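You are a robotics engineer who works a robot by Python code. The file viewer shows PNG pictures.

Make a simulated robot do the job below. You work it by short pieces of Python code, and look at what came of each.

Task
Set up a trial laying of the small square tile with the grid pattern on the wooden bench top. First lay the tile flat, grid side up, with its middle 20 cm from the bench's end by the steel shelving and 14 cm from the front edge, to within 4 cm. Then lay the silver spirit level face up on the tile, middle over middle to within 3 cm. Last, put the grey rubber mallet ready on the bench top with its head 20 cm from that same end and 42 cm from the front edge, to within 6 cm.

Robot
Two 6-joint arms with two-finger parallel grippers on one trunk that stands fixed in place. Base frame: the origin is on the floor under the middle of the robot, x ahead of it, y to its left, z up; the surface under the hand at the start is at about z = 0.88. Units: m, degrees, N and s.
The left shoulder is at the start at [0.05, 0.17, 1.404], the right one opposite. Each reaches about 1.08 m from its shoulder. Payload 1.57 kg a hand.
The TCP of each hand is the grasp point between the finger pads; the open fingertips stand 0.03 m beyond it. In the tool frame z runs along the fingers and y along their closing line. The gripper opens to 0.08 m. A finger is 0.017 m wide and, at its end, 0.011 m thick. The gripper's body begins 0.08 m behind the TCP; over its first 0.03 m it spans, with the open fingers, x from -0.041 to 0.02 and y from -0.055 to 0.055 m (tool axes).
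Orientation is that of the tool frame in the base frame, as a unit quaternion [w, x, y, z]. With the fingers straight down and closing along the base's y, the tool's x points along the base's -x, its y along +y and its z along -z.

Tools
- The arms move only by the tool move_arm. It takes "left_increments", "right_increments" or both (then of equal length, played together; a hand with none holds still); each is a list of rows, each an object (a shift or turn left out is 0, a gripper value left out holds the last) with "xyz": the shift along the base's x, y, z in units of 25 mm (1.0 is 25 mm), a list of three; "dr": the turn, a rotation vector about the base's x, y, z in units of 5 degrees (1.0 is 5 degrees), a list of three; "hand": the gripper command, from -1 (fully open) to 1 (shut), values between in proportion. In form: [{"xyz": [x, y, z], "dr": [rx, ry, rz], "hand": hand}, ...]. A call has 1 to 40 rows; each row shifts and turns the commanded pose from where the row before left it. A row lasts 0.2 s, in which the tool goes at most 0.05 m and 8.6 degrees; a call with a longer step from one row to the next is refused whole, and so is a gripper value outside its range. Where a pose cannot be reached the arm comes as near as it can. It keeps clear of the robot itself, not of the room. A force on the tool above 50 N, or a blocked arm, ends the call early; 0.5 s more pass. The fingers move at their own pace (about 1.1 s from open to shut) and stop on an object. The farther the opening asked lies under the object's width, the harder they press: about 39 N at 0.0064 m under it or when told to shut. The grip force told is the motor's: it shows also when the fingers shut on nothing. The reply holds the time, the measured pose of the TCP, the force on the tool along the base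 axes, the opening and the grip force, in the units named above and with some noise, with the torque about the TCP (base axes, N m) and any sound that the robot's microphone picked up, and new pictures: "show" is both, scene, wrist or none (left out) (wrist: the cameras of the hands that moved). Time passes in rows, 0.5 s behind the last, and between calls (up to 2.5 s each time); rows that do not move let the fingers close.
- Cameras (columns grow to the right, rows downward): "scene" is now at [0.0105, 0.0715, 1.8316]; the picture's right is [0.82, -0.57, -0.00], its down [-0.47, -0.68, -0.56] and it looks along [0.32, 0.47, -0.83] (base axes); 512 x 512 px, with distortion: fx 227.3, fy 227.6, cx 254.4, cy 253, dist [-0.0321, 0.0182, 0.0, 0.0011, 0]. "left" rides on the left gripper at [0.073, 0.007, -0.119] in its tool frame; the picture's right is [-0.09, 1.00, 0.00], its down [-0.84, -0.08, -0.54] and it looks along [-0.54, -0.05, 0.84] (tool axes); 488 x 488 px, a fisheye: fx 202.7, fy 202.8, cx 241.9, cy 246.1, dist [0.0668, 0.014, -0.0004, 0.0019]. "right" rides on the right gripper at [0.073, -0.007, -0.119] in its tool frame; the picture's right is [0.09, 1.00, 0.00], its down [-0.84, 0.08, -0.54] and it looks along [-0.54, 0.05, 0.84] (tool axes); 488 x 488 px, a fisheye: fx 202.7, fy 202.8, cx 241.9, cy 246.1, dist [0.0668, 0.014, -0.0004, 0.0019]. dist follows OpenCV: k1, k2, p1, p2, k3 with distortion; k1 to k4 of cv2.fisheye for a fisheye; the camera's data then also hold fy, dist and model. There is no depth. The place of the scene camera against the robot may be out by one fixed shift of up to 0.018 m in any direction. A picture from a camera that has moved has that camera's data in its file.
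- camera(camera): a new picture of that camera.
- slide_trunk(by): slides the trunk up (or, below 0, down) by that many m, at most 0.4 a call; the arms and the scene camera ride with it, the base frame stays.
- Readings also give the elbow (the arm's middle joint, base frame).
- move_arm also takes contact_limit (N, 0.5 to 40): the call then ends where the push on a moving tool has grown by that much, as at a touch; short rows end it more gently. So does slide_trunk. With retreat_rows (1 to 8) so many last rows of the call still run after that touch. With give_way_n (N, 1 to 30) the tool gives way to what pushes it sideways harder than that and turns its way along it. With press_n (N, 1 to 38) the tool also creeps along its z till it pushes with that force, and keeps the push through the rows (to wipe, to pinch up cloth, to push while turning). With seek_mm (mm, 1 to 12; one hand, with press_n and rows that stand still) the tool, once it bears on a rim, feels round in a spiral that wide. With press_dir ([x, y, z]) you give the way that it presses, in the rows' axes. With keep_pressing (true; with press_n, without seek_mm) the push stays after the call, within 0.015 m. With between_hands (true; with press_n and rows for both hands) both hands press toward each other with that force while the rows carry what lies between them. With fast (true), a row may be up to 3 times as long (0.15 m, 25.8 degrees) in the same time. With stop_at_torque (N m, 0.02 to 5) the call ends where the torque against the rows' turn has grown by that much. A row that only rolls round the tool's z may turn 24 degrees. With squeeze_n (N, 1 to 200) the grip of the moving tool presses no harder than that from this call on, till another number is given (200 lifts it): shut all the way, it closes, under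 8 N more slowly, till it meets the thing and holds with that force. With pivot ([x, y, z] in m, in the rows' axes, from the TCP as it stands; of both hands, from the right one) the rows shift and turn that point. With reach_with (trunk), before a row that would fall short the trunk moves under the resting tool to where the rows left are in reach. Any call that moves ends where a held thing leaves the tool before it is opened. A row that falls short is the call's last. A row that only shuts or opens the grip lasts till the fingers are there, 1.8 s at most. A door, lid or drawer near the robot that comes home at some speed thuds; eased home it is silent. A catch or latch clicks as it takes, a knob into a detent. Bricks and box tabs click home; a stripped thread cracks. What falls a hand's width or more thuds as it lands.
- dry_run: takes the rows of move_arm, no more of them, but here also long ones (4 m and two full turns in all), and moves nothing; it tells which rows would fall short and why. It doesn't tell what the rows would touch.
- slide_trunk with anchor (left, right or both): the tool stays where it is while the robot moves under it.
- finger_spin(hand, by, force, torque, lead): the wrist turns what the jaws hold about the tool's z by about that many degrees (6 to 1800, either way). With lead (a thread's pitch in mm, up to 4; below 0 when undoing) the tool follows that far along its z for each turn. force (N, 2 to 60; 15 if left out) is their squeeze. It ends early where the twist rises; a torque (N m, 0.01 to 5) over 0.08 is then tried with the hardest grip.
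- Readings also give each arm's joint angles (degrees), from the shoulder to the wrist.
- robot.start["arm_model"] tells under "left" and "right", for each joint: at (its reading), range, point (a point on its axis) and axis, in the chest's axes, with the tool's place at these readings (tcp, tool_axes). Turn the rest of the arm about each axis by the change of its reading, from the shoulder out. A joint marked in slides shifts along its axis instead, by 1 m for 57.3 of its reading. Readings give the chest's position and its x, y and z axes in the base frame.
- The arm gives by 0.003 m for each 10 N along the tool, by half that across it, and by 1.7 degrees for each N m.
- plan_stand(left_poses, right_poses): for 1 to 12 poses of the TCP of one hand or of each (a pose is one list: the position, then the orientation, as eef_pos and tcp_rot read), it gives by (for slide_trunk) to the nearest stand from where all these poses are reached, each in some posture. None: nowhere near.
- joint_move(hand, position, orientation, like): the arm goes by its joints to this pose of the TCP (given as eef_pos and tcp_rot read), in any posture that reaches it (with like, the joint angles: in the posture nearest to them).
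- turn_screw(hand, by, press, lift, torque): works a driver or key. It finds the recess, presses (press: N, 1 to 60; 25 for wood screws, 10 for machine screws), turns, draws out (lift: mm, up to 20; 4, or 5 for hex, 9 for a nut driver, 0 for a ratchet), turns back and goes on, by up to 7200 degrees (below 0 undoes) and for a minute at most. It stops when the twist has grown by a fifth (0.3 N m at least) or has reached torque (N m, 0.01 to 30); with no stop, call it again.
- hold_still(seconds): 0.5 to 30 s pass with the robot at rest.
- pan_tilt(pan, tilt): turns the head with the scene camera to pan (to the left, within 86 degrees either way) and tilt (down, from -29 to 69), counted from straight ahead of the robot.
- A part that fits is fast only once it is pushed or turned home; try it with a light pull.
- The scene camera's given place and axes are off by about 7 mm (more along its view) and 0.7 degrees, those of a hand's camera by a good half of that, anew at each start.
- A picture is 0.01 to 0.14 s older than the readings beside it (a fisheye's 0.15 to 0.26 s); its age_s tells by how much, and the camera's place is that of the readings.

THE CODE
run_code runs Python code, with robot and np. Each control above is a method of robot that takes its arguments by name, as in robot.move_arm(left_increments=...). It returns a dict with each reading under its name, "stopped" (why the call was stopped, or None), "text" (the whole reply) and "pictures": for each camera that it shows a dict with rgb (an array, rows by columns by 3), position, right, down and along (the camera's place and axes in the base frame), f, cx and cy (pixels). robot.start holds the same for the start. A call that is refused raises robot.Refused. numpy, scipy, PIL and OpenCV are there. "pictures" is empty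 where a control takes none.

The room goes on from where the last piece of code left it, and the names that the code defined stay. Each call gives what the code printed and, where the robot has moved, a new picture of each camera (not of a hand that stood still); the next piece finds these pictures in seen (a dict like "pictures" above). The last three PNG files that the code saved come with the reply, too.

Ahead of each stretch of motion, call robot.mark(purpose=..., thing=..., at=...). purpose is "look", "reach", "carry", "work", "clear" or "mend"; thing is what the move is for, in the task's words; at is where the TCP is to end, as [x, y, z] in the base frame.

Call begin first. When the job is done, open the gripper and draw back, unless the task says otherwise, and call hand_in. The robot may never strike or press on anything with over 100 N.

Request:
begin()

```text
The code runs in /workdir/runs/start0.
time_s: 0.0
left_eef_pos: [0.7931, 0.1706, 1.1813]
left_tcp_rot: [0.001, 0.0, 1.0, 0.0]
left_ft_force: [0.8, 1.1, 0.0]
left_wrist_torque: [0.02, 0.02, 0.01]
left_grip_width: 0.0799
left_finger_force: 0.1
left_joint angles: [0.0, 0.0, 9.0, 10.6, 0.0, -90.0, 0.0]
left_elbow: [0.6921, 0.1695, 1.4057]
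right_eef_pos: [0.6832, 0.0404, 1.1824]
right_tcp_rot: [0.0, 0.0, 1.0, 0.0]
right_ft_force: [-0.8, -0.3, 0.0]
right_wrist_torque: [-0.01, 0.01, -0.01]
right_grip_width: 0.0799
right_finger_force: 0.1
right_joint angles: [-18.4, 0.0, 6.9, 8.4, 0.0, -90.0, 18.5]
right_elbow: [0.5908, 0.0095, 1.4033]
trunk travel left (down, up): [-0.909, 0.061]
chest position: [0.0021, 0.001, 1.4022]
chest axes: [[1.0, 0.0, -0.0008], [0.0, 1.0, -0.0003], [0.0008, 0.0003, 1.0]]
head pan, tilt: [55.4, 55.6]
at 0 s; pictures: scene, right, left
```

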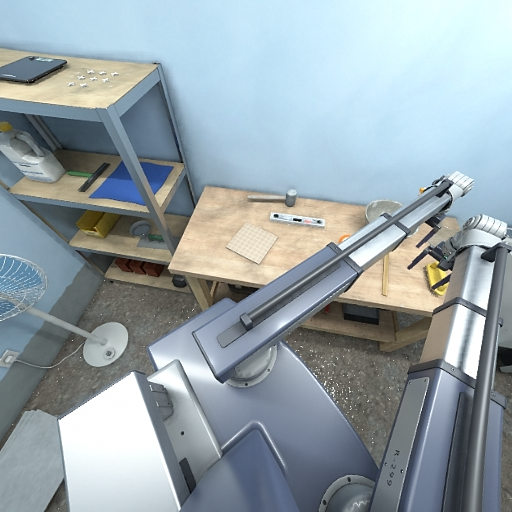

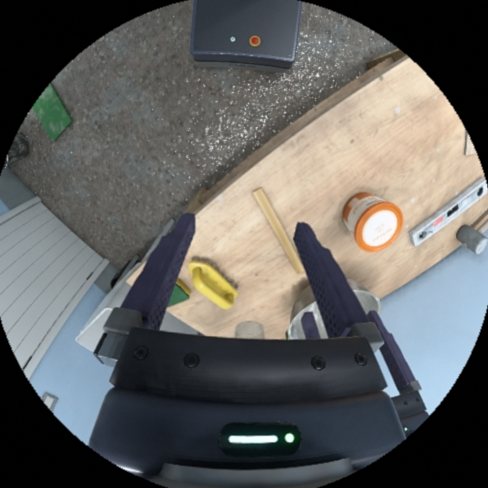

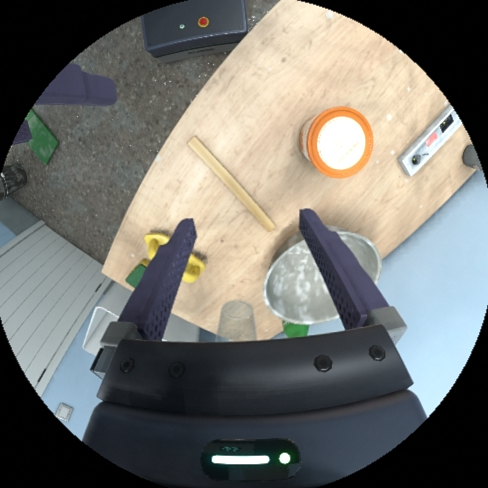

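```python
import cv2, json
from PIL import Image
s=robot.start
print(s.keys())
for k,v in s.items():
    if k=='pictures':
        for c,p in v.items():
            print(c,{a:(b if a!='rgb' else b.shape) for a,b in p.items()})
    else: print(k,v)
P0=s['pictures']
def crop(p,x0,y0,x1,y1,sc,name):
    im=Image.fromarray(p['rgb'] if isinstance(p,dict) else p).crop((x0,y0,x1,y1))
    im=im.resize(((x1-x0)*sc,(y1-y0)*sc),Image.BICUBIC); im.save(name)
crop(P0['scene'],150,160,360,320,5,'a.png')
crop(P0['scene'],0,0,512,512,2,'b.png')
```

```text
dict_keys(['stopped', 'text', 'time_s', 'left_eef_pos', 'left_tcp_rot', 'left_ft_force', 'left_wrist_torque', 'left_grip_width', 'left_finger_force', 'left_joint angles', 'left_elbow', 'right_eef_pos', 'right_tcp_rot', 'right_ft_force', 'right_wrist_torque', 'right_grip_width', 'right_finger_force', 'right_joint angles', 'right_elbow', 'trunk travel left (down, up)', 'chest position', 'chest axes', 'head pan, tilt', 'pictures', 'arm_model'])
stopped None
text time_s: 0.0
left_eef_pos: [0.7931, 0.1706, 1.1813]
left_tcp_rot: [0.001, 0.0, 1.0, 0.0]
left_ft_force: [0.8, 1.1, 0.0]
left_wrist_torque: [0.02, 0.02, 0.01]
left_grip_width: 0.0799
left_finger_force: 0.1
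left_joint angles: [0.0, 0.0, 9.0, 10.6, 0.0, -90.0, 0.0]
left_elbow: [0.6921, 0.1695, 1.4057]
right_eef_pos: [0.6832, 0.0404, 1.1824]
right_tcp_rot: [0.0, 0.0, 1.0, 0.0]
right_ft_force: [-0.8, -0.3, 0.0]
right_wrist_torque: [-0.01, 0.01, -0.01]
right_grip_width: 0.0799
right_finger_force: 0.1
right_joint angles: [-18.4, 0.0, 6.9, 8.4, 0.0, -90.0, 18.5]
right_elbow: [0.5908, 0.0095, 1.4033]
trunk travel left (down, up): [-0.909, 0.061]
chest position: [0.0021, 0.001, 1.4022]
chest axes: [[1.0, 0.0, -0.0008], [0.0, 1.0, -0.0003], [0.0008, 0.0003, 1.0]]
head pan, tilt: [55.4, 55.6]
time_s 0.0
left_eef_pos [0.7931, 0.1706, 1.1813]
left_tcp_rot [0.001, 0.0, 1.0, 0.0]
left_ft_force [0.8, 1.1, 0.0]
left_wrist_torque [0.02, 0.02, 0.01]
left_grip_width 0.0799
left_finger_force 0.1
left_joint angles [0.0, 0.0, 9.0, 10.6, 0.0, -90.0, 0.0]
left_elbow [0.6921, 0.1695, 1.4057]
right_eef_pos [0.6832, 0.0404, 1.1824]
right_tcp_rot [0.0, 0.0, 1.0, 0.0]
right_ft_force [-0.8, -0.3, 0.0]
right_wrist_torque [-0.01, 0.01, -0.01]
right_grip_width 0.0799
right_finger_force 0.1
right_joint angles [-18.4, 0.0, 6.9, 8.4, 0.0, -90.0, 18.5]
right_elbow [0.5908, 0.0095, 1.4033]
trunk travel left (down, up) [-0.909, 0.061]
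chest position [0.0021, 0.001, 1.4022]
chest axes [[1.0, 0.0, -0.0008], [0.0, 1.0, -0.0003], [0.0008, 0.0003, 1.0]]
head pan, tilt [55.4, 55.6]
scene {'position': array([0.0105, 0.0715, 1.8316]), 'right': array([ 8.227e-01, -5.684e-01, -5.000e-04]), 'down': array([-0.4693, -0.6788, -0.5649]), 'along': array([ 0.3208,  0.465 , -0.8252]), 'f': 227.3, 'cx': 254.4, 'cy': 253.0, 'fy': 227.6, 'dist': array([-0.0321,  0.0182,  0.    ,  0.0011,  0.    ]), 'model': 'radial', 'age_s': 0.118, 'rgb': (512, 512, 3)}
right {'position': array([0.6102, 0.0355, 1.3014]), 'right': array([-0.0912,  0.9959, -0.0014]), 'down': array([0.8372, 0.0774, 0.5414]), 'along': array([ 0.5393,  0.0482, -0.8408]), 'f': 202.7, 'cx': 241.9, 'cy': 246.1, 'fy': 202.8, 'dist': array([ 0.0668,  0.014 , -0.0004,  0.0019]), 'model': 'fisheye', 'age_s': 0.235, 'rgb': (488, 488, 3)}
left {'position': array([0.721 , 0.1778, 1.3025]), 'right': array([ 9.270e-02,  9.956e-01, -3.000e-04]), 'down': array([ 0.8373, -0.0778,  0.5412]), 'along': array([ 0.5389, -0.0504, -0.8409]), 'f': 202.7, 'cx': 241.9, 'cy': 246.1, 'fy': 202.8, 'dist': array([ 0.0668,  0.014 , -0.0004,  0.0019]), 'model': 'fisheye', 'age_s': 0.241, 'rgb': (488, 488, 3)}
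arm_model {'left': {'at': [0.0, 0.0, 8.99, 10.63, 0.0, -90.01, 0.0], 'range': [[-107.0, 107.0], [0.0, 0.0], [0.0, 14.0], [0.0, 14.0], [-164.0, 164.0], [-115.0, 115.0], [-172.0, 172.0]], 'point': [[0.049, 0.1696, -0.1092], [0.0489, 0.1696, 0.0008], [0.4859, 0.1696, 0.0011], [0.6915, 0.1696, 0.0013], [0.6915, 0.1696, 0.0013], [0.7915, 0.1696, 0.0014], [0.7915, 0.1696, -0.0636]], 'axis': [[-0.0008, -0.0003, 1.0], [0.0, 0.0, 0.0], [1.0, 0.0, 0.0008], [1.0, 0.0, 0.0008], [-1.0, 0.0, -0.0008], [0.0, -1.0, -0.0003], [-0.0007, -0.0003, 1.0]], 'slides': [False, False, True, True, False, False, False], 'tcp': [0.7916, 0.1697, -0.2186], 'tool_axes': [[-1.0, 0.0, -0.0007], [0.0, 1.0, 0.0003], [0.0007, 0.0003, -1.0]]}, 'right': {'at': [-18.45, 0.0, 6.85, 8.45, 0.0, -90.0, 18.45], 'range': [[-107.0, 107.0], [0.0, 0.0], [0.0, 14.0], [0.0, 14.0], [-164.0, 164.0], [-115.0, 115.0], [-172.0, 172.0]], 'point': [[0.049, -0.1704, -0.1093], [0.0489, -0.1704, 0.0007], [0.428, -0.0439, 0.001], [0.5868, 0.009, 0.0011], [0.5868, 0.009, 0.0011], [0.6817, 0.0407, 0.0012], [0.6817, 0.0407, -0.0638]], 'axis': [[0.0008, 0.0003, -1.0], [0.0, 0.0, 0.0], [0.9486, 0.3165, 0.0008], [0.9486, 0.3165, 0.0008], [0.9486, 0.3165, 0.0008], [0.3165, -0.9486, 0.0], [0.0008, 0.0003, -1.0]], 'slides': [False, False, True, True, False, False, False], 'tcp': [0.6819, 0.0407, -0.2188], 'tool_axes': [[-1.0, 0.0, -0.0008], [0.0, 1.0, 0.0003], [0.0008, 0.0003, -1.0]]}}
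at 0 s; pictures: a.png, b.png
```

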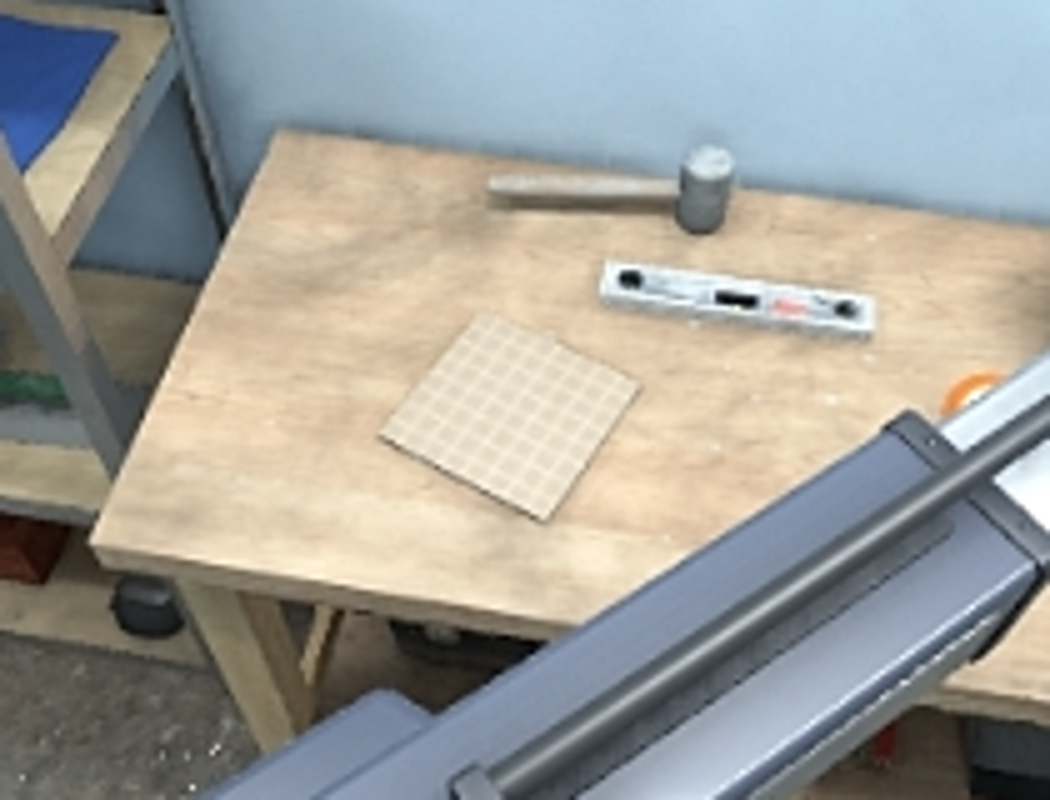

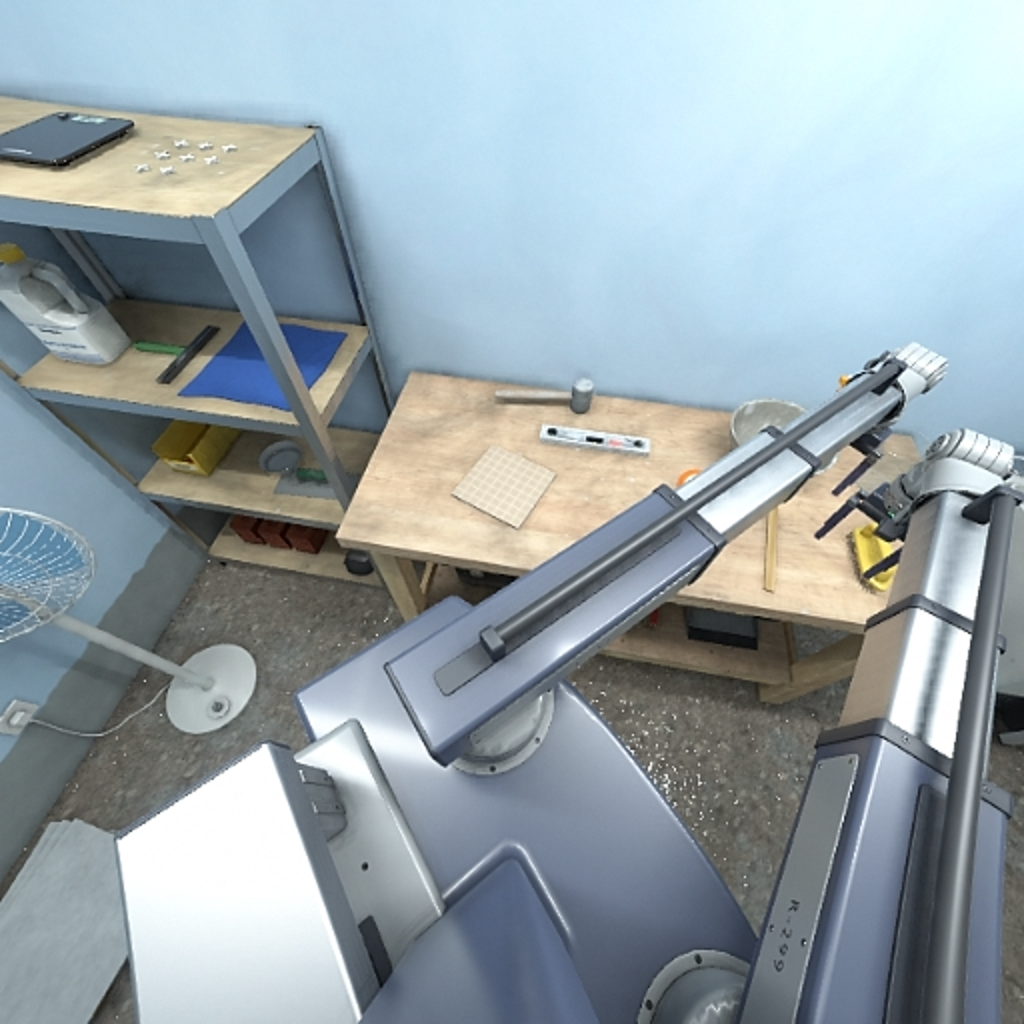

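```python
from scipy.spatial.transform import Rotation as R
np.set_printoptions(precision=4,suppress=True)
def Kof(p): return np.array([[p['f'],0,p['cx']],[0,p['fy'],p['cy']],[0,0,1.]])
def Rof(p):
    M=np.array([p['right'],p['down'],p['along']]).T
    U,S,Vt=np.linalg.svd(M); return U@Vt
def ray(p,u,v):
    pt=np.array([[[u,v]]],float)
    if p['model']=='fisheye': n=cv2.fisheye.undistortPoints(pt,Kof(p),np.array(p['dist'],float))[0,0]
    else: n=cv2.undistortPoints(pt,Kof(p),np.array(p['dist'],float))[0,0]
    d=Rof(p)@np.array([n[0],n[1],1]); return d/np.linalg.norm(d)
def onz(p,u,v,z):
    d=ray(p,u,v); o=np.array(p['position']); return o+d*(z-o[2])/d[2]
def proj(p,X):
    X=np.atleast_2d(np.array(X,float)); c=(X-p['position'])@Rof(p)
    if p['model']=='fisheye':
        r=np.hypot(c[:,0],c[:,1]); th=np.arctan2(r,c[:,2]); k=p['dist']
        td=th*(1+k[0]*th**2+k[1]*th**4+k[2]*th**6+k[3]*th**8)
        return np.c_[p['f']*td*c[:,0]/r+p['cx'],p['fy']*td*c[:,1]/r+p['cy']]
    return cv2.projectPoints(c.reshape(-1,1,3),np.zeros(3),np.zeros(3),Kof(p),np.array(p['dist'],float))[0].reshape(-1,2)
def tri(obs):
    A=np.zeros((3,3));b=np.zeros(3)
    for p,u,v in obs:
        d=ray(p,u,v);M=np.eye(3)-np.outer(d,d);A+=M;b+=M@p['position']
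    X=np.linalg.solve(A,b); return X,[proj(p,X)[0]-[u,v] for p,u,v in obs]
sc=P0['scene']
def c5(x,y): return 150+(x+.5)/5-.5,160+(y+.5)/5-.5
pts=dict(FL=(90,542),BL=(278,128),F2=(590,613),F3=(1040,702),B2=(1040,225),t1=(378,435),t2=(484,311),t3=(643,383),t4=(546,519),l1=(603,260),l2=(876,297),l3=(873,337),l4=(600,300),mh=(701,222),me=(488,200))
for k,v in pts.items(): print(k,onz(sc,*c5(*v),0.88))
def topview(p,z,x0,x1,y0,y1,res=0.001):
    xs=np.arange(x0,x1,res);ys=np.arange(y1,y0,-res)
    X,Y=np.meshgrid(xs,ys)
    uv=proj(p,np.c_[X.ravel(),Y.ravel(),np.full(X.size,z)]).astype(np.float32)
    return cv2.remap(np.ascontiguousarray(p['rgb']),uv[:,0].reshape(X.shape),uv[:,1].reshape(X.shape),cv2.INTER_CUBIC)
def grid(im,x0,x1,y0,y1,res,step=0.1):
    im=im.copy()
    for x in np.arange(np.ceil(x0/step)*step,x1,step):
        u=int(round((x-x0)/res)); cv2.line(im,(u,0),(u,8),(255,0,0),1); cv2.putText(im,'%.2f'%x,(u+2,20),0,0.4,(255,0,0))
        for y in np.arange(np.ceil(y0/step)*step,y1,step):
            v=int(round((y1-y)/res)); cv2.drawMarker(im,(u,v),(255,0,0),cv2.MARKER_CROSS,6,1)
    for y in np.arange(np.ceil(y0/step)*step,y1,step):
        v=int(round((y1-y)/res)); cv2.putText(im,'%.2f'%y,(2,v-2),0,0.4,(255,0,0))
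    return im
for n in ['scene','left','right']:
    Image.fromarray(grid(topview(P0[n],0.88,-0.3,1.4,-0.4,1.4,0.0017),-0.3,1.4,-0.4,1.4,0.0017)).save(n+'_top.png')
```

```text
FL [-0.0185  0.7758  0.88  ]
BL [0.4198 1.22   0.88  ]
F2 [0.3373 0.437  0.88  ]
F3 [0.6149 0.1366 0.88  ]
B2 [1.0866 0.5452 0.88  ]
t1 [0.2788 0.7267 0.88  ]
t2 [0.4638 0.8073 0.88  ]
t3 [0.5468 0.6248 0.88  ]
t4 [0.363  0.5445 0.88  ]
l1 [0.621  0.7948 0.88  ]
l2 [0.8411 0.5728 0.88  ]
l3 [0.7958 0.5316 0.88  ]
l4 [0.5806 0.7467 0.88  ]
mh [0.7549 0.7787 0.88  ]
me [0.567  0.9547 0.88  ]
at 0 s; pictures: scene_top.png, left_top.png, right_top.png
```

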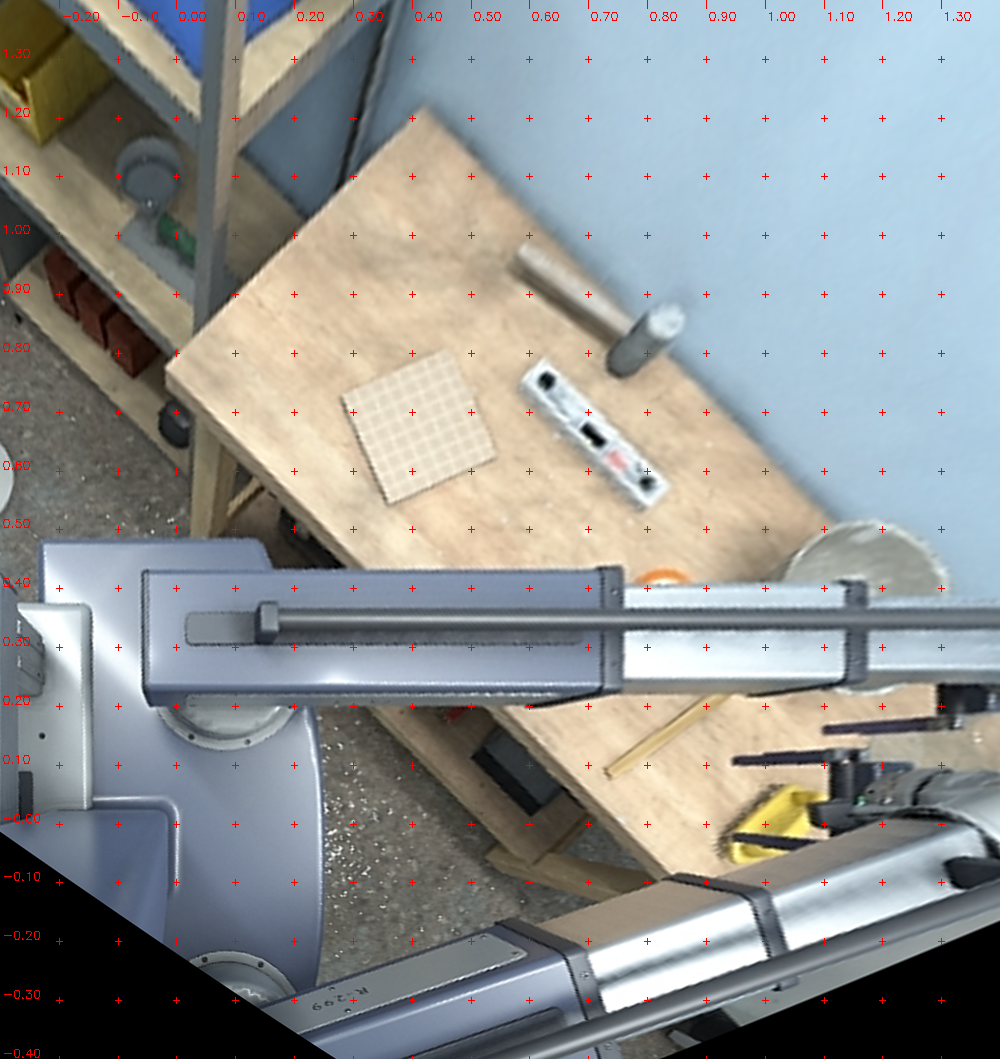

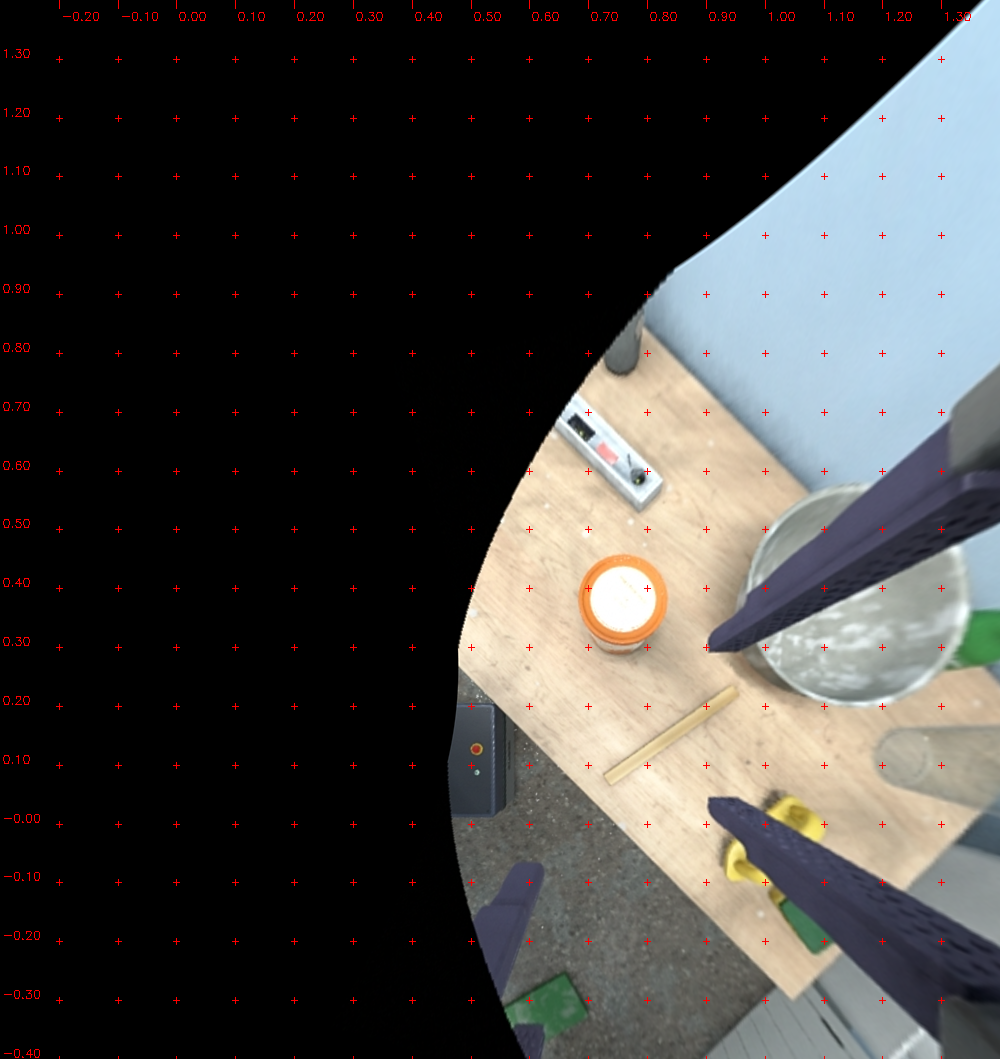

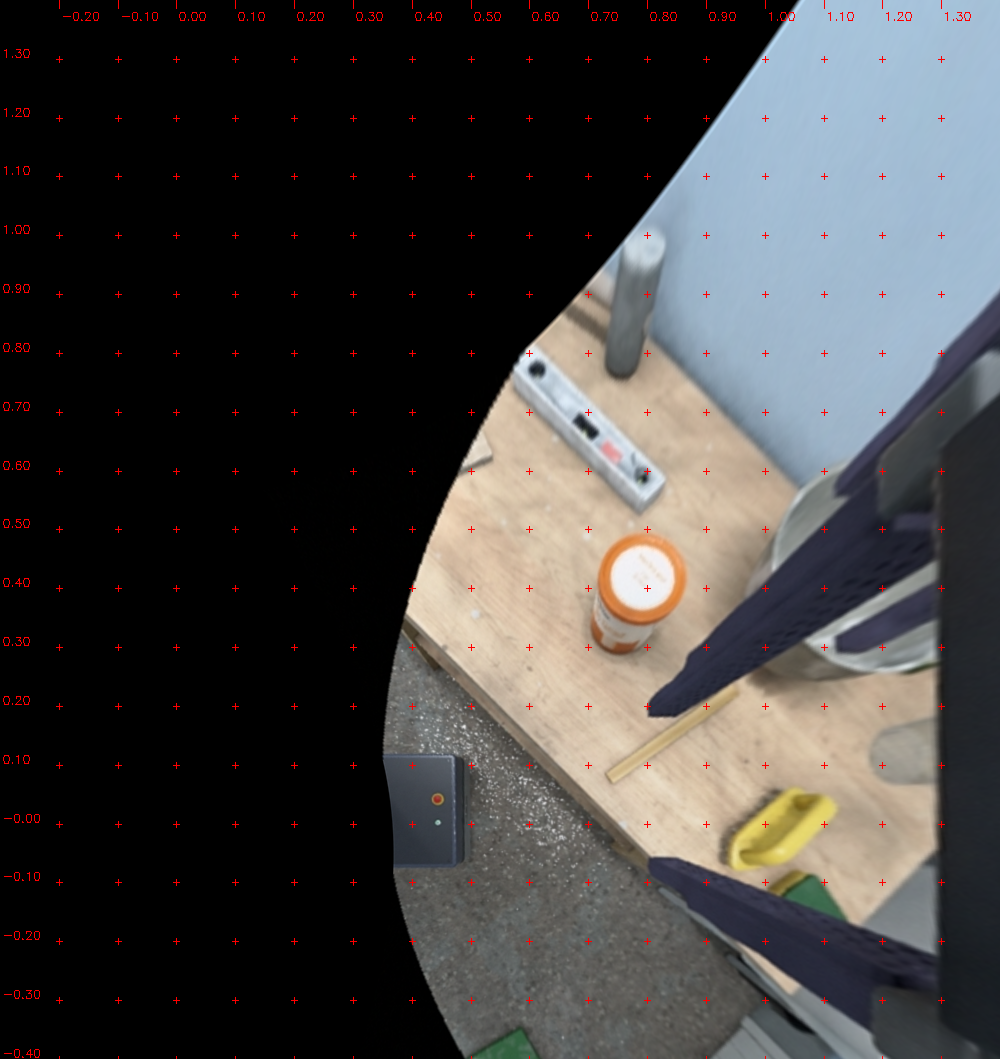

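```python
def row(d=(0,0,0),r=(0,0,0),h=None):
    o={'xyz':[float(x)/0.025 for x in d],'dr':[float(x)/5 for x in r]}
    if h is not None:o['hand']=float(h)
    return o
print(robot.dry_run(left_increments=[row((-0.2,0.4,0)),row((0,0,-0.02)),row((0,0,-0.02)),row((0,0,-0.05)),row((0,0,-0.1))])['text'])
print(robot.dry_run(left_increments=[row((-0.2,0.4,0)),row((0,0,-0.02)),row((0,0,-0.02)),row((0,0,-0.05)),row((0,0,-0.1))],right_increments=[row((-0.2,-0.3,0)),row((0,0,-0.02)),row((0,0,-0.02)),row((0,0,-0.05)),row((0,0,-0.1))])['text'])
print(robot.plan_stand(left_poses=[[0.55,0.62,0.912,0,0,1,0]]))
crop(P0['right'],330,150,488,290,6,'a.png')
crop(P0['left'],280,80,488,220,5,'b.png')
crop(P0['scene'],215,180,335,270,9,'c.png')
```

```text
left hand would fall short: row 2, 3, 4, 5 (row 2: the arm can't take that pose from this posture; short by 0.021 m and 0.0 degrees; no clear posture reaches the last pose from here; with reach_with the robot looks for a place from which the rows are in reach)
left hand would fall short: row 2, 3, 4, 5 (row 2: the arm can't take that pose from this posture; short by 0.021 m and 0.0 degrees; no clear posture reaches the last pose from here; with reach_with the robot looks for a place from which the rows are in reach)
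right hand would fall short: row 2, 3, 4, 5 (row 2: joint 2 at its end (1 is at the shoulder); short by 0.021 m and 0.0 degrees; no clear posture reaches the last pose from here; with reach_with the robot looks for a place from which the rows are in reach)
{'stopped': None, 'text': 'by: None', 'by': None, 'pictures': {}}
at 0 s; pictures: scene, a.png, b.png, c.png
```

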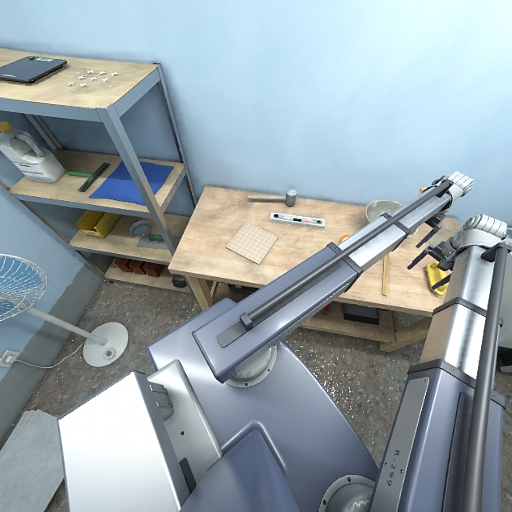

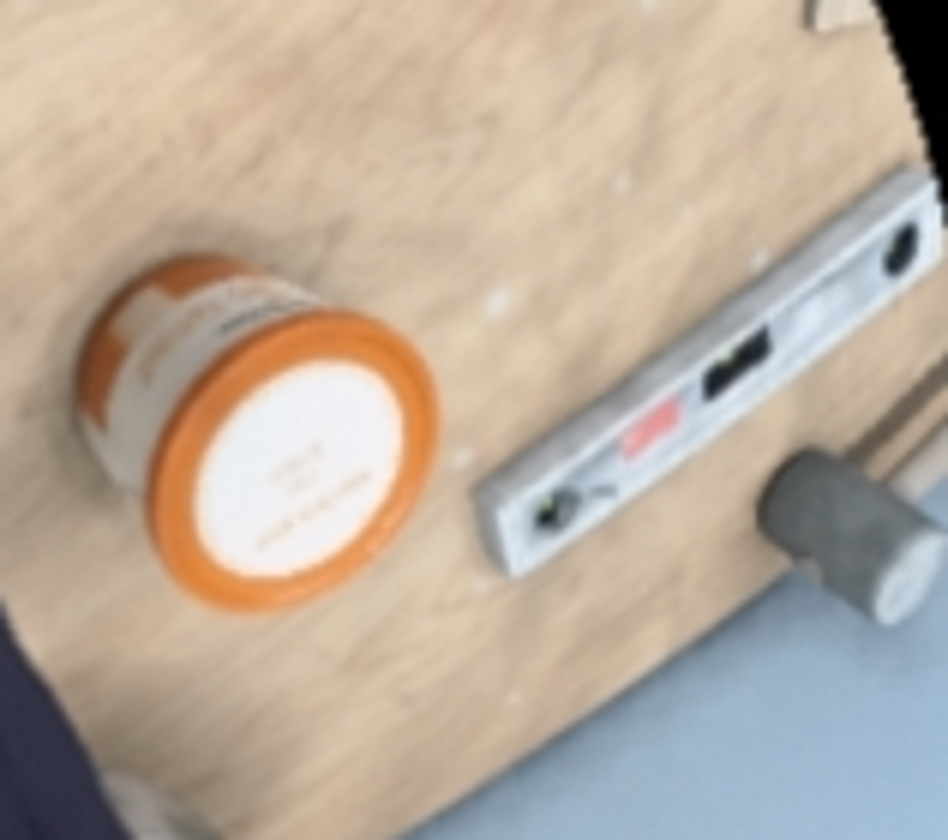

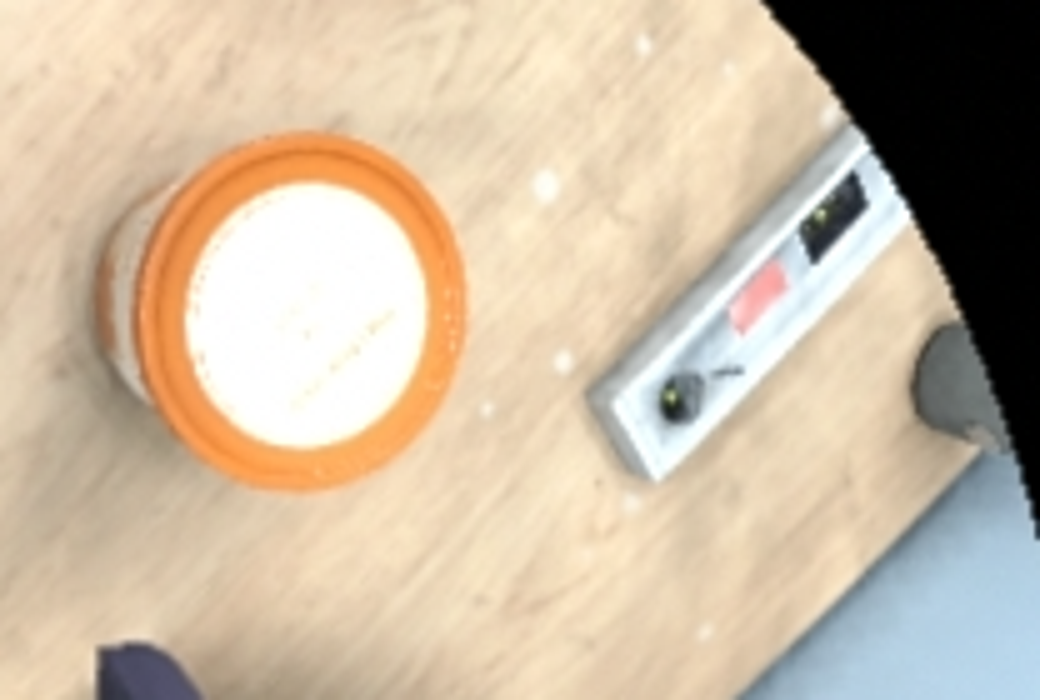

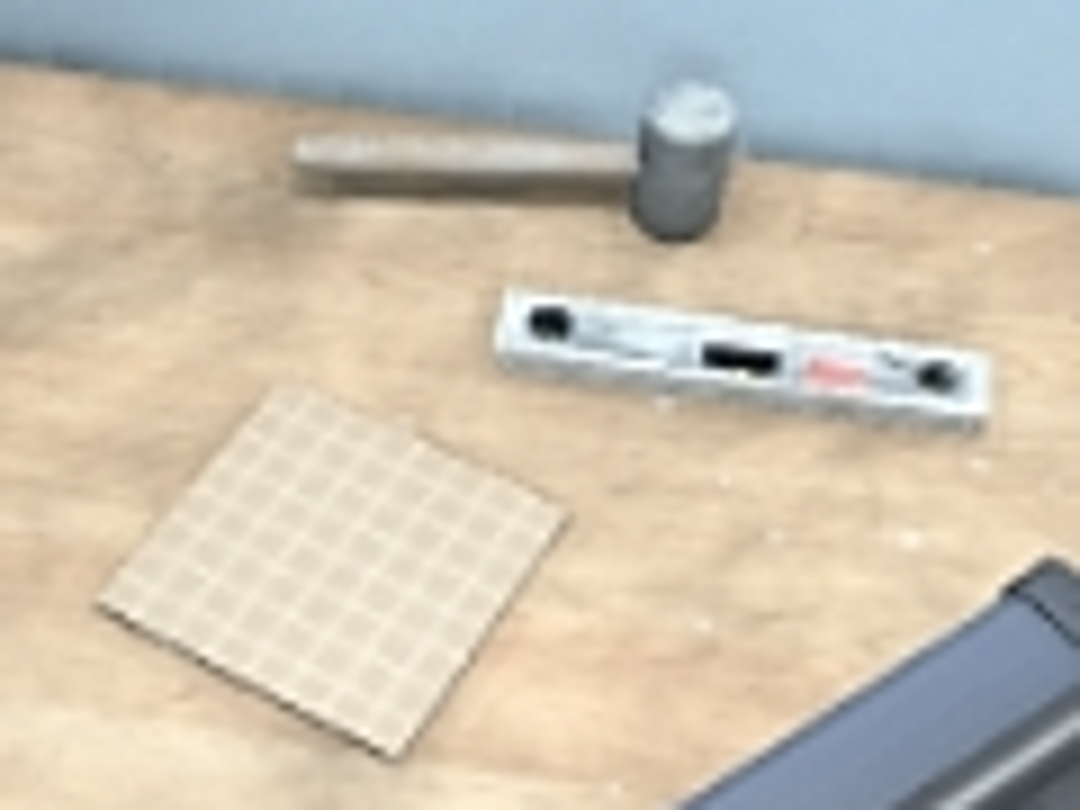

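```python
def q2R(q): return R.from_quat([q[1],q[2],q[3],q[0]])
def R2q(r):
    x,y,z,w=r.as_quat(); return [w,x,y,z]
R0=q2R([0,0,1,0])
def Rz(a): return R.from_euler('z',a,degrees=True)
def u(a): return np.array([np.cos(np.radians(a)),np.sin(np.radians(a)),0])
def ease(n,ramp=3):
    w=np.array([min(1,(i+0.6)/ramp,(n-i-0.4)/ramp) for i in range(n)]); return np.r_[0,np.cumsum(w)/w.sum()]
def rows_from(poses,hands=None):
    out=[]
    for i in range(1,len(poses)):
        (p0,r0),(p1,r1)=poses[i-1],poses[i]
        out.append(row(p1-p0,np.degrees((r1*r0.inv()).as_rotvec()),None if hands is None else hands[i-1]))
    return out
def stat(rows):
    print(len(rows),'rows; max step',max(np.linalg.norm(r['xyz'])*0.025 for r in rows),'max turn',max(np.linalg.norm(r['dr'])*5 for r in rows))
def brief(r):
    for k in ['stopped','time_s','left_eef_pos','left_tcp_rot','left_ft_force','left_wrist_torque','left_grip_width','left_finger_force','left_joint angles','right_eef_pos','chest position']:
        print(k,r.get(k))
    for l in r['text'].split('\n'):
        if not l.startswith(('left_','right_','time_s','chest','trunk','head')): print('  >',l)
T=np.array([onz(sc,*c5(*pts[k]),0.888) for k in ['t1','t2','t3','t4']])
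C=T.mean(0); dg=T[0]-T[2]; ang=np.degrees(np.arctan2(dg[1],dg[0])); print(T,C,ang)
pL=np.array(s['left_eef_pos']); pR=np.array(s['right_eef_pos'])
gL=C-0.128*u(ang); gL[2]=pL[2]; yaw=ang-180
gR=np.array([0.54,-0.10,pR[2]])
e=ease(15)
L=rows_from([(pL+(gL-pL)*t,Rz(yaw*t)*R0) for t in e]); Rr=rows_from([(pR+(gR-pR)*t,R0) for t in e])
stat(L); print(gL)
d=robot.dry_run(left_increments=L,right_increments=Rr)['text']; print(d)
if 'short' not in d:
    robot.mark(purpose='reach',thing='small square tile with the grid pattern',at=[float(gL[0]),float(gL[1]),0.912])
    r=robot.move_arm(left_increments=L,right_increments=Rr); brief(r)
```

```text
[[0.2766 0.7212 0.888 ]
 [0.46   0.8011 0.888 ]
 [0.5423 0.6201 0.888 ]
 [0.3601 0.5405 0.888 ]] [0.4097 0.6707 0.888 ] 159.1776464146066
15 rows; max step 0.043081698355579456 max turn 1.7067502938847077
[0.5294 0.6252 1.1813]
every row is in reach
stopped None
time_s 2.6
left_eef_pos [0.6758, 0.372, 1.1823]
left_tcp_rot [-0.002, 0.079, 0.997, 0.0]
left_ft_force [0.2, -0.4, 0.6]
left_wrist_torque [0.01, -0.03, 0.02]
left_grip_width 0.0799
left_finger_force 0.0
left_joint angles [17.7, 0.0, 6.6, 8.2, -0.1, -90.2, -26.9]
right_eef_pos [0.6194, -0.023, 1.182]
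chest position [0.0017, 0.0013, 1.4022]
  > left hand out of reach, approached as far as the arm can: row 7 (row 7: the arm can't take that pose from this posture; short by 0.011 m and 0.0 degrees)
  > left joints allow a turn about the tool's z of: [140.0, -190.0]
  > right joints allow a turn about the tool's z of: [150.0, -180.0]
at 3 s; pictures: scene, right, left
```

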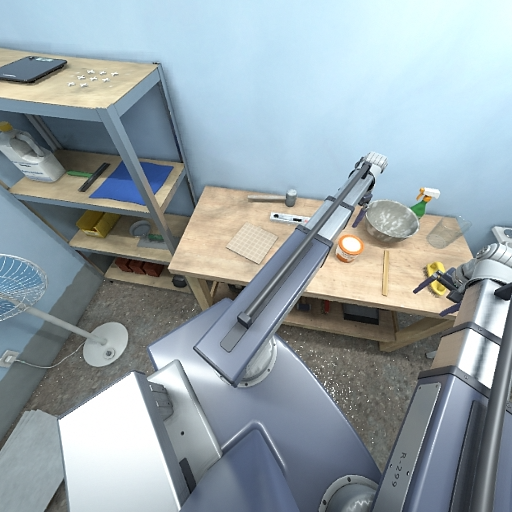

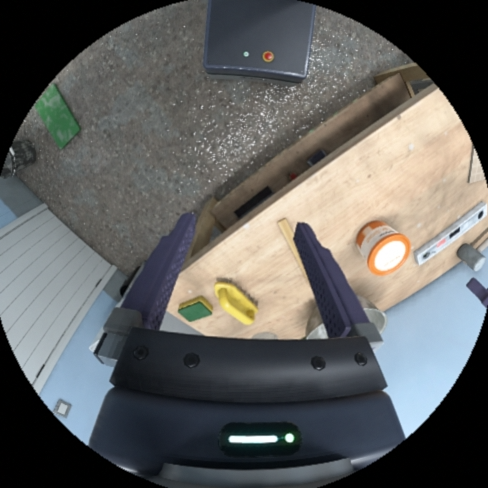

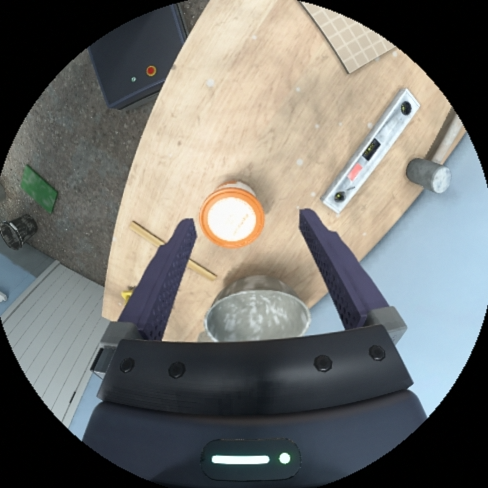

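```python
P1=dict(seen); r1=r
print(r['text'])
for n,p in [('a',P1['left']),('b',P0['left']),('c',P1['right'])]:
    Image.fromarray(grid(topview(p,0.88,0.2,1.1,0.0,1.0,0.001),0.2,1.1,0.0,1.0,0.001)).save(n+'.png')
```

```text
time_s: 2.6
left_eef_pos: [0.6758, 0.372, 1.1823]
left_tcp_rot: [-0.002, 0.079, 0.997, 0.0]
left_ft_force: [0.2, -0.4, 0.6]
left_wrist_torque: [0.01, -0.03, 0.02]
left_grip_width: 0.0799
left_finger_force: 0.0
left_joint angles: [17.7, 0.0, 6.6, 8.2, -0.1, -90.2, -26.9]
left_elbow: [0.5792, 0.3401, 1.4048]
left hand out of reach, approached as far as the arm can: row 7 (row 7: the arm can't take that pose from this posture; short by 0.011 m and 0.0 degrees)
right_eef_pos: [0.6194, -0.023, 1.182]
right_tcp_rot: [-0.001, 0.0, 1.0, -0.001]
right_ft_force: [-0.2, 0.3, -0.4]
right_wrist_torque: [0.0, 0.0, -0.05]
right_grip_width: 0.0799
right_finger_force: 0.1
right_joint angles: [-14.4, 0.0, 4.6, 6.1, 0.0, -90.1, 14.4]
right_elbow: [0.5218, -0.0491, 1.4018]
left joints allow a turn about the tool's z of: [140.0, -190.0]
right joints allow a turn about the tool's z of: [150.0, -180.0]
trunk travel left (down, up): [-0.909, 0.061]
chest position: [0.0017, 0.0013, 1.4022]
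chest axes: [[1.0, 0.0, -0.0005], [0.0, 1.0, -0.0005], [0.0005, 0.0005, 1.0]]
head pan, tilt: [55.4, 55.6]
at 3 s; pictures: a.png, b.png, c.png
```

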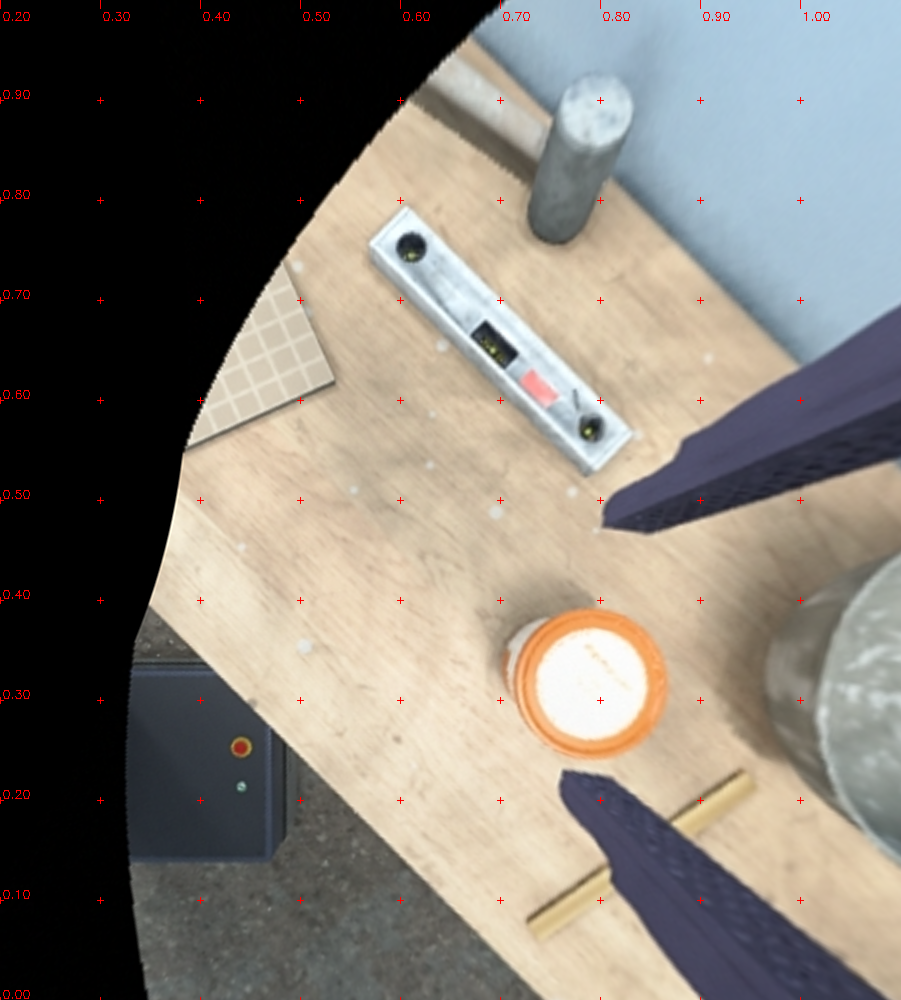

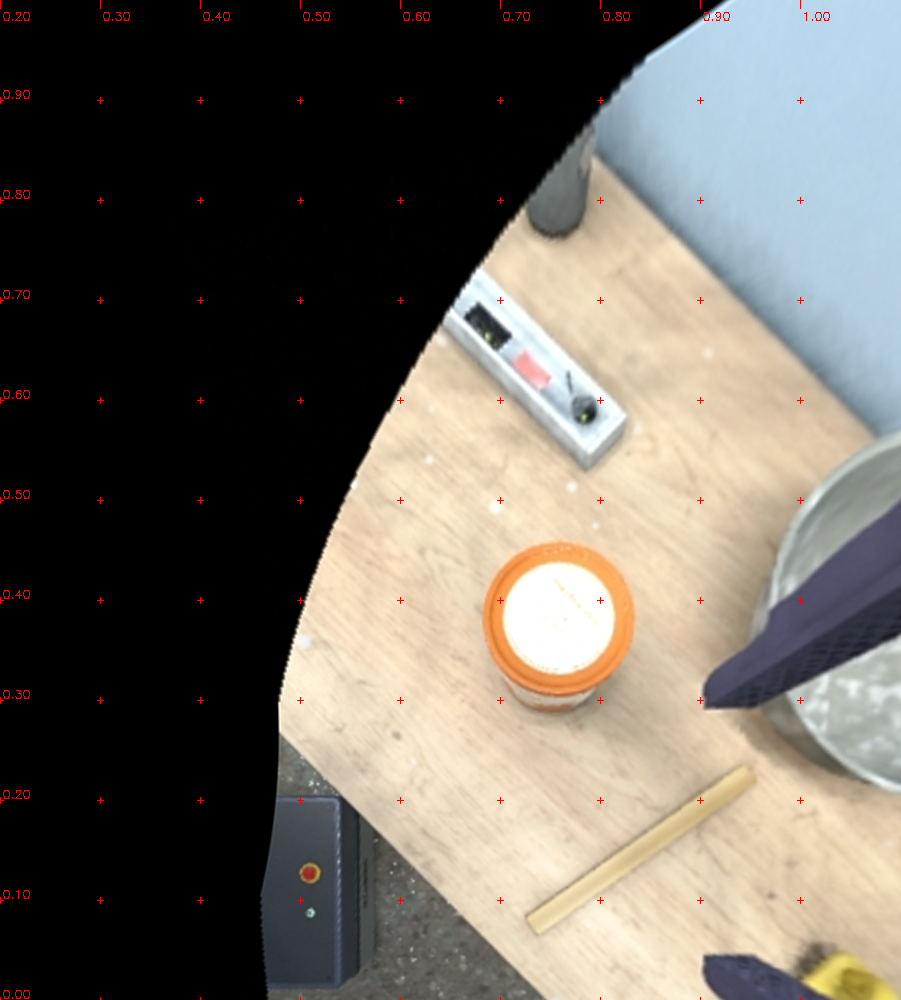

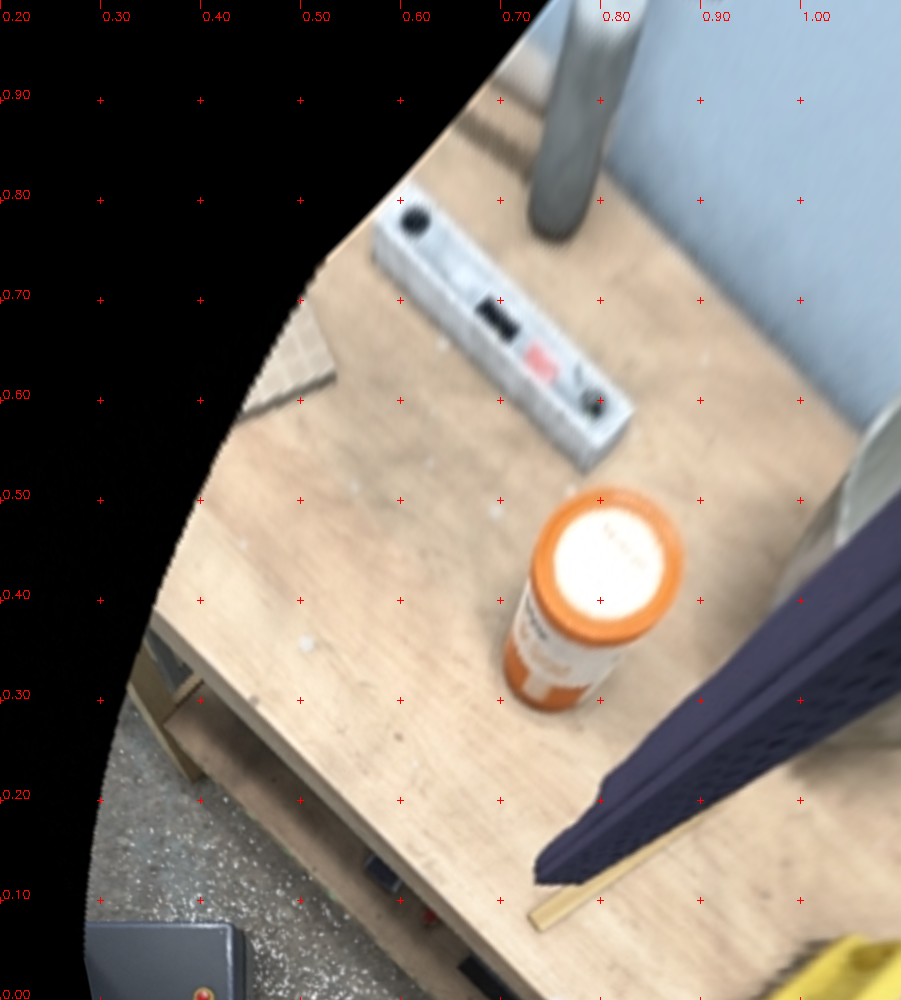

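```python
rc=robot.camera(camera='left'); print(rc['text']); P1b=rc['pictures']['left']
print(P1b['position'],P1['left']['position'])
pL=np.array(r['left_eef_pos']); pR=np.array(r['right_eef_pos']); RL=q2R(r['left_tcp_rot'])
def yaw_of(Rm):
    x=Rm.apply([-1,0,0]); return np.degrees(np.arctan2(x[1],x[0]))
y0=yaw_of(RL); print(y0)
gL=np.array([0.526,0.624,pL[2]]); gR=np.array([0.54,-0.10,pR[2]])
e=ease(12)
L=rows_from([(pL+(gL-pL)*t,Rz(y0+(yaw-y0)*t)*R0) for t in e]); Rr=rows_from([(pR+(gR-pR)*t,R0) for t in e])
stat(L)
d=robot.dry_run(left_increments=L,right_increments=Rr)['text']; print(d)
if 'short' not in d:
    r=robot.move_arm(left_increments=L,right_increments=Rr); brief(r)
```

```text
taken
[0.6052 0.3893 1.3018] [0.6052 0.3893 1.3018]
-9.061077216603486
12 rows; max step 0.03186544993893805 max turn 1.278399605303255
left hand would fall short: row 2 (row 2: the arm can't take that pose from this posture; short by 0.017 m and 1.0 degrees; no clear posture reaches the last pose from here; with reach_with the robot looks for a place from which the rows are in reach)
at 3 s; pictures: scene
```

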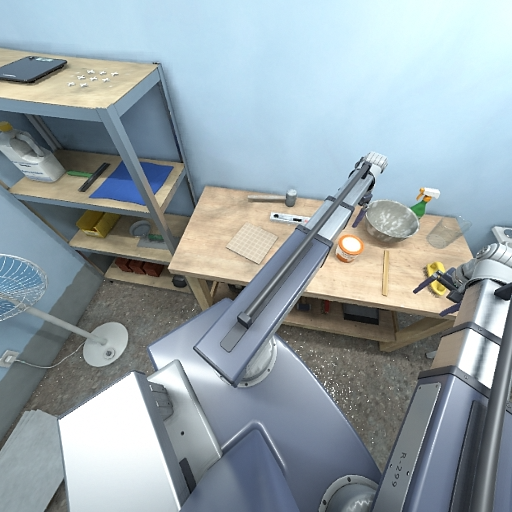

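```python
import copy
for dz in [-0.004,-0.003,-0.002,-0.001,-0.0005,0,0.0005,0.001,0.002,0.003,0.004]:
    L2=copy.deepcopy(L); L2[0]['xyz'][2]+=dz/0.025
    print(dz,robot.dry_run(left_increments=L2,right_increments=Rr)['text'][:170])
print(robot.dry_run(left_increments=[row(gL-pL,(0,0,yaw-y0))])['text'])
print(robot.dry_run(left_increments=L)['text'])
```

```text
-0.004 every row is in reach
-0.003 every row is in reach
-0.002 every row is in reach
-0.001 left hand would fall short: row 12 (row 12: the arm can't take that pose from this posture; short by 0.007 m and 0.0 degrees; no clear posture reaches the last pose from 
-0.0005 left hand would fall short: row 2 (row 2: the arm can't take that pose from this posture; short by 0.009 m and 0.0 degrees; no clear posture reaches the last pose from he
0 left hand would fall short: row 2 (row 2: the arm can't take that pose from this posture; short by 0.017 m and 1.0 degrees; no clear posture reaches the last pose from he
0.0005 left hand would fall short: row 1 (row 1: the arm can't take that pose from this posture; short by 0.006 m and 0.0 degrees; no clear posture reaches the last pose from he
0.001 left hand would fall short: row 1 (row 1: the arm can't take that pose from this posture; short by 0.006 m and 0.0 degrees; no clear posture reaches the last pose from he
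0.002 left hand would fall short: row 1 (row 1: the arm can't take that pose from this posture; short by 0.007 m and 0.0 degrees; no clear posture reaches the last pose from he
0.003 left hand would fall short: row 1 (row 1: the arm can't take that pose from this posture; short by 0.008 m and 0.0 degrees; no clear posture reaches the last pose from he
0.004 left hand would fall short: row 1 (row 1: the arm can't take that pose from this posture; short by 0.009 m and 0.0 degrees; no clear posture reaches the last pose from he
left hand would fall short: row 1 (row 1: the arm can't take that pose from this posture; short by 0.256 m and 10.0 degrees; no clear posture reaches the last pose from here; with reach_with the robot looks for a place from which the rows are in reach)
left hand would fall short: row 2 (row 2: the arm can't take that pose from this posture; short by 0.017 m and 1.0 degrees; no clear posture reaches the last pose from here; with reach_with the robot looks for a place from which the rows are in reach)
at 3 s; pictures: scene
```

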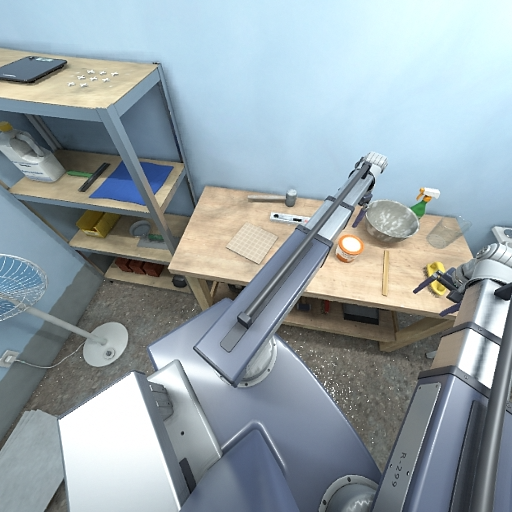

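```python
def ok(**kw): return 'short' not in robot.dry_run(**kw)['text']
def withdz(rows,dz,dz_end=0):
    L2=copy.deepcopy(rows); L2[0]['xyz'][2]+=dz/0.025
    for q in L2: q['xyz'][2]+=dz_end/0.025/len(L2)
    return L2
print('L',[(round(dz*1000,1),ok(left_increments=withdz(L,dz))) for dz in np.arange(-0.009,0.0011,0.001)])
print('L0',[(round(dz*1000,1),ok(left_increments=withdz(L[:2],dz))) for dz in np.arange(-0.009,0.0011,0.001)])
print('R',[(round(dz*1000,1),ok(right_increments=withdz(Rr,dz))) for dz in np.arange(-0.006,0.0051,0.001)])
```

```text
L [(np.float64(-9.0), False), (np.float64(-8.0), False), (np.float64(-7.0), False), (np.float64(-6.0), False), (np.float64(-5.0), False), (np.float64(-4.0), True), (np.float64(-3.0), True), (np.float64(-2.0), True), (np.float64(-1.0), False), (np.float64(-0.0), False), (np.float64(1.0), False)]
L0 [(np.float64(-9.0), False), (np.float64(-8.0), False), (np.float64(-7.0), False), (np.float64(-6.0), False), (np.float64(-5.0), False), (np.float64(-4.0), True), (np.float64(-3.0), True), (np.float64(-2.0), True), (np.float64(-1.0), True), (np.float64(-0.0), False), (np.float64(1.0), False)]
R [(np.float64(-6.0), False), (np.float64(-5.0), False), (np.float64(-4.0), False), (np.float64(-3.0), True), (np.float64(-2.0), False), (np.float64(-1.0), True), (np.float64(0.0), True), (np.float64(1.0), True), (np.float64(2.0), True), (np.float64(3.0), False), (np.float64(4.0), False), (np.float64(5.0), False)]
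at 3 s; pictures: scene
```

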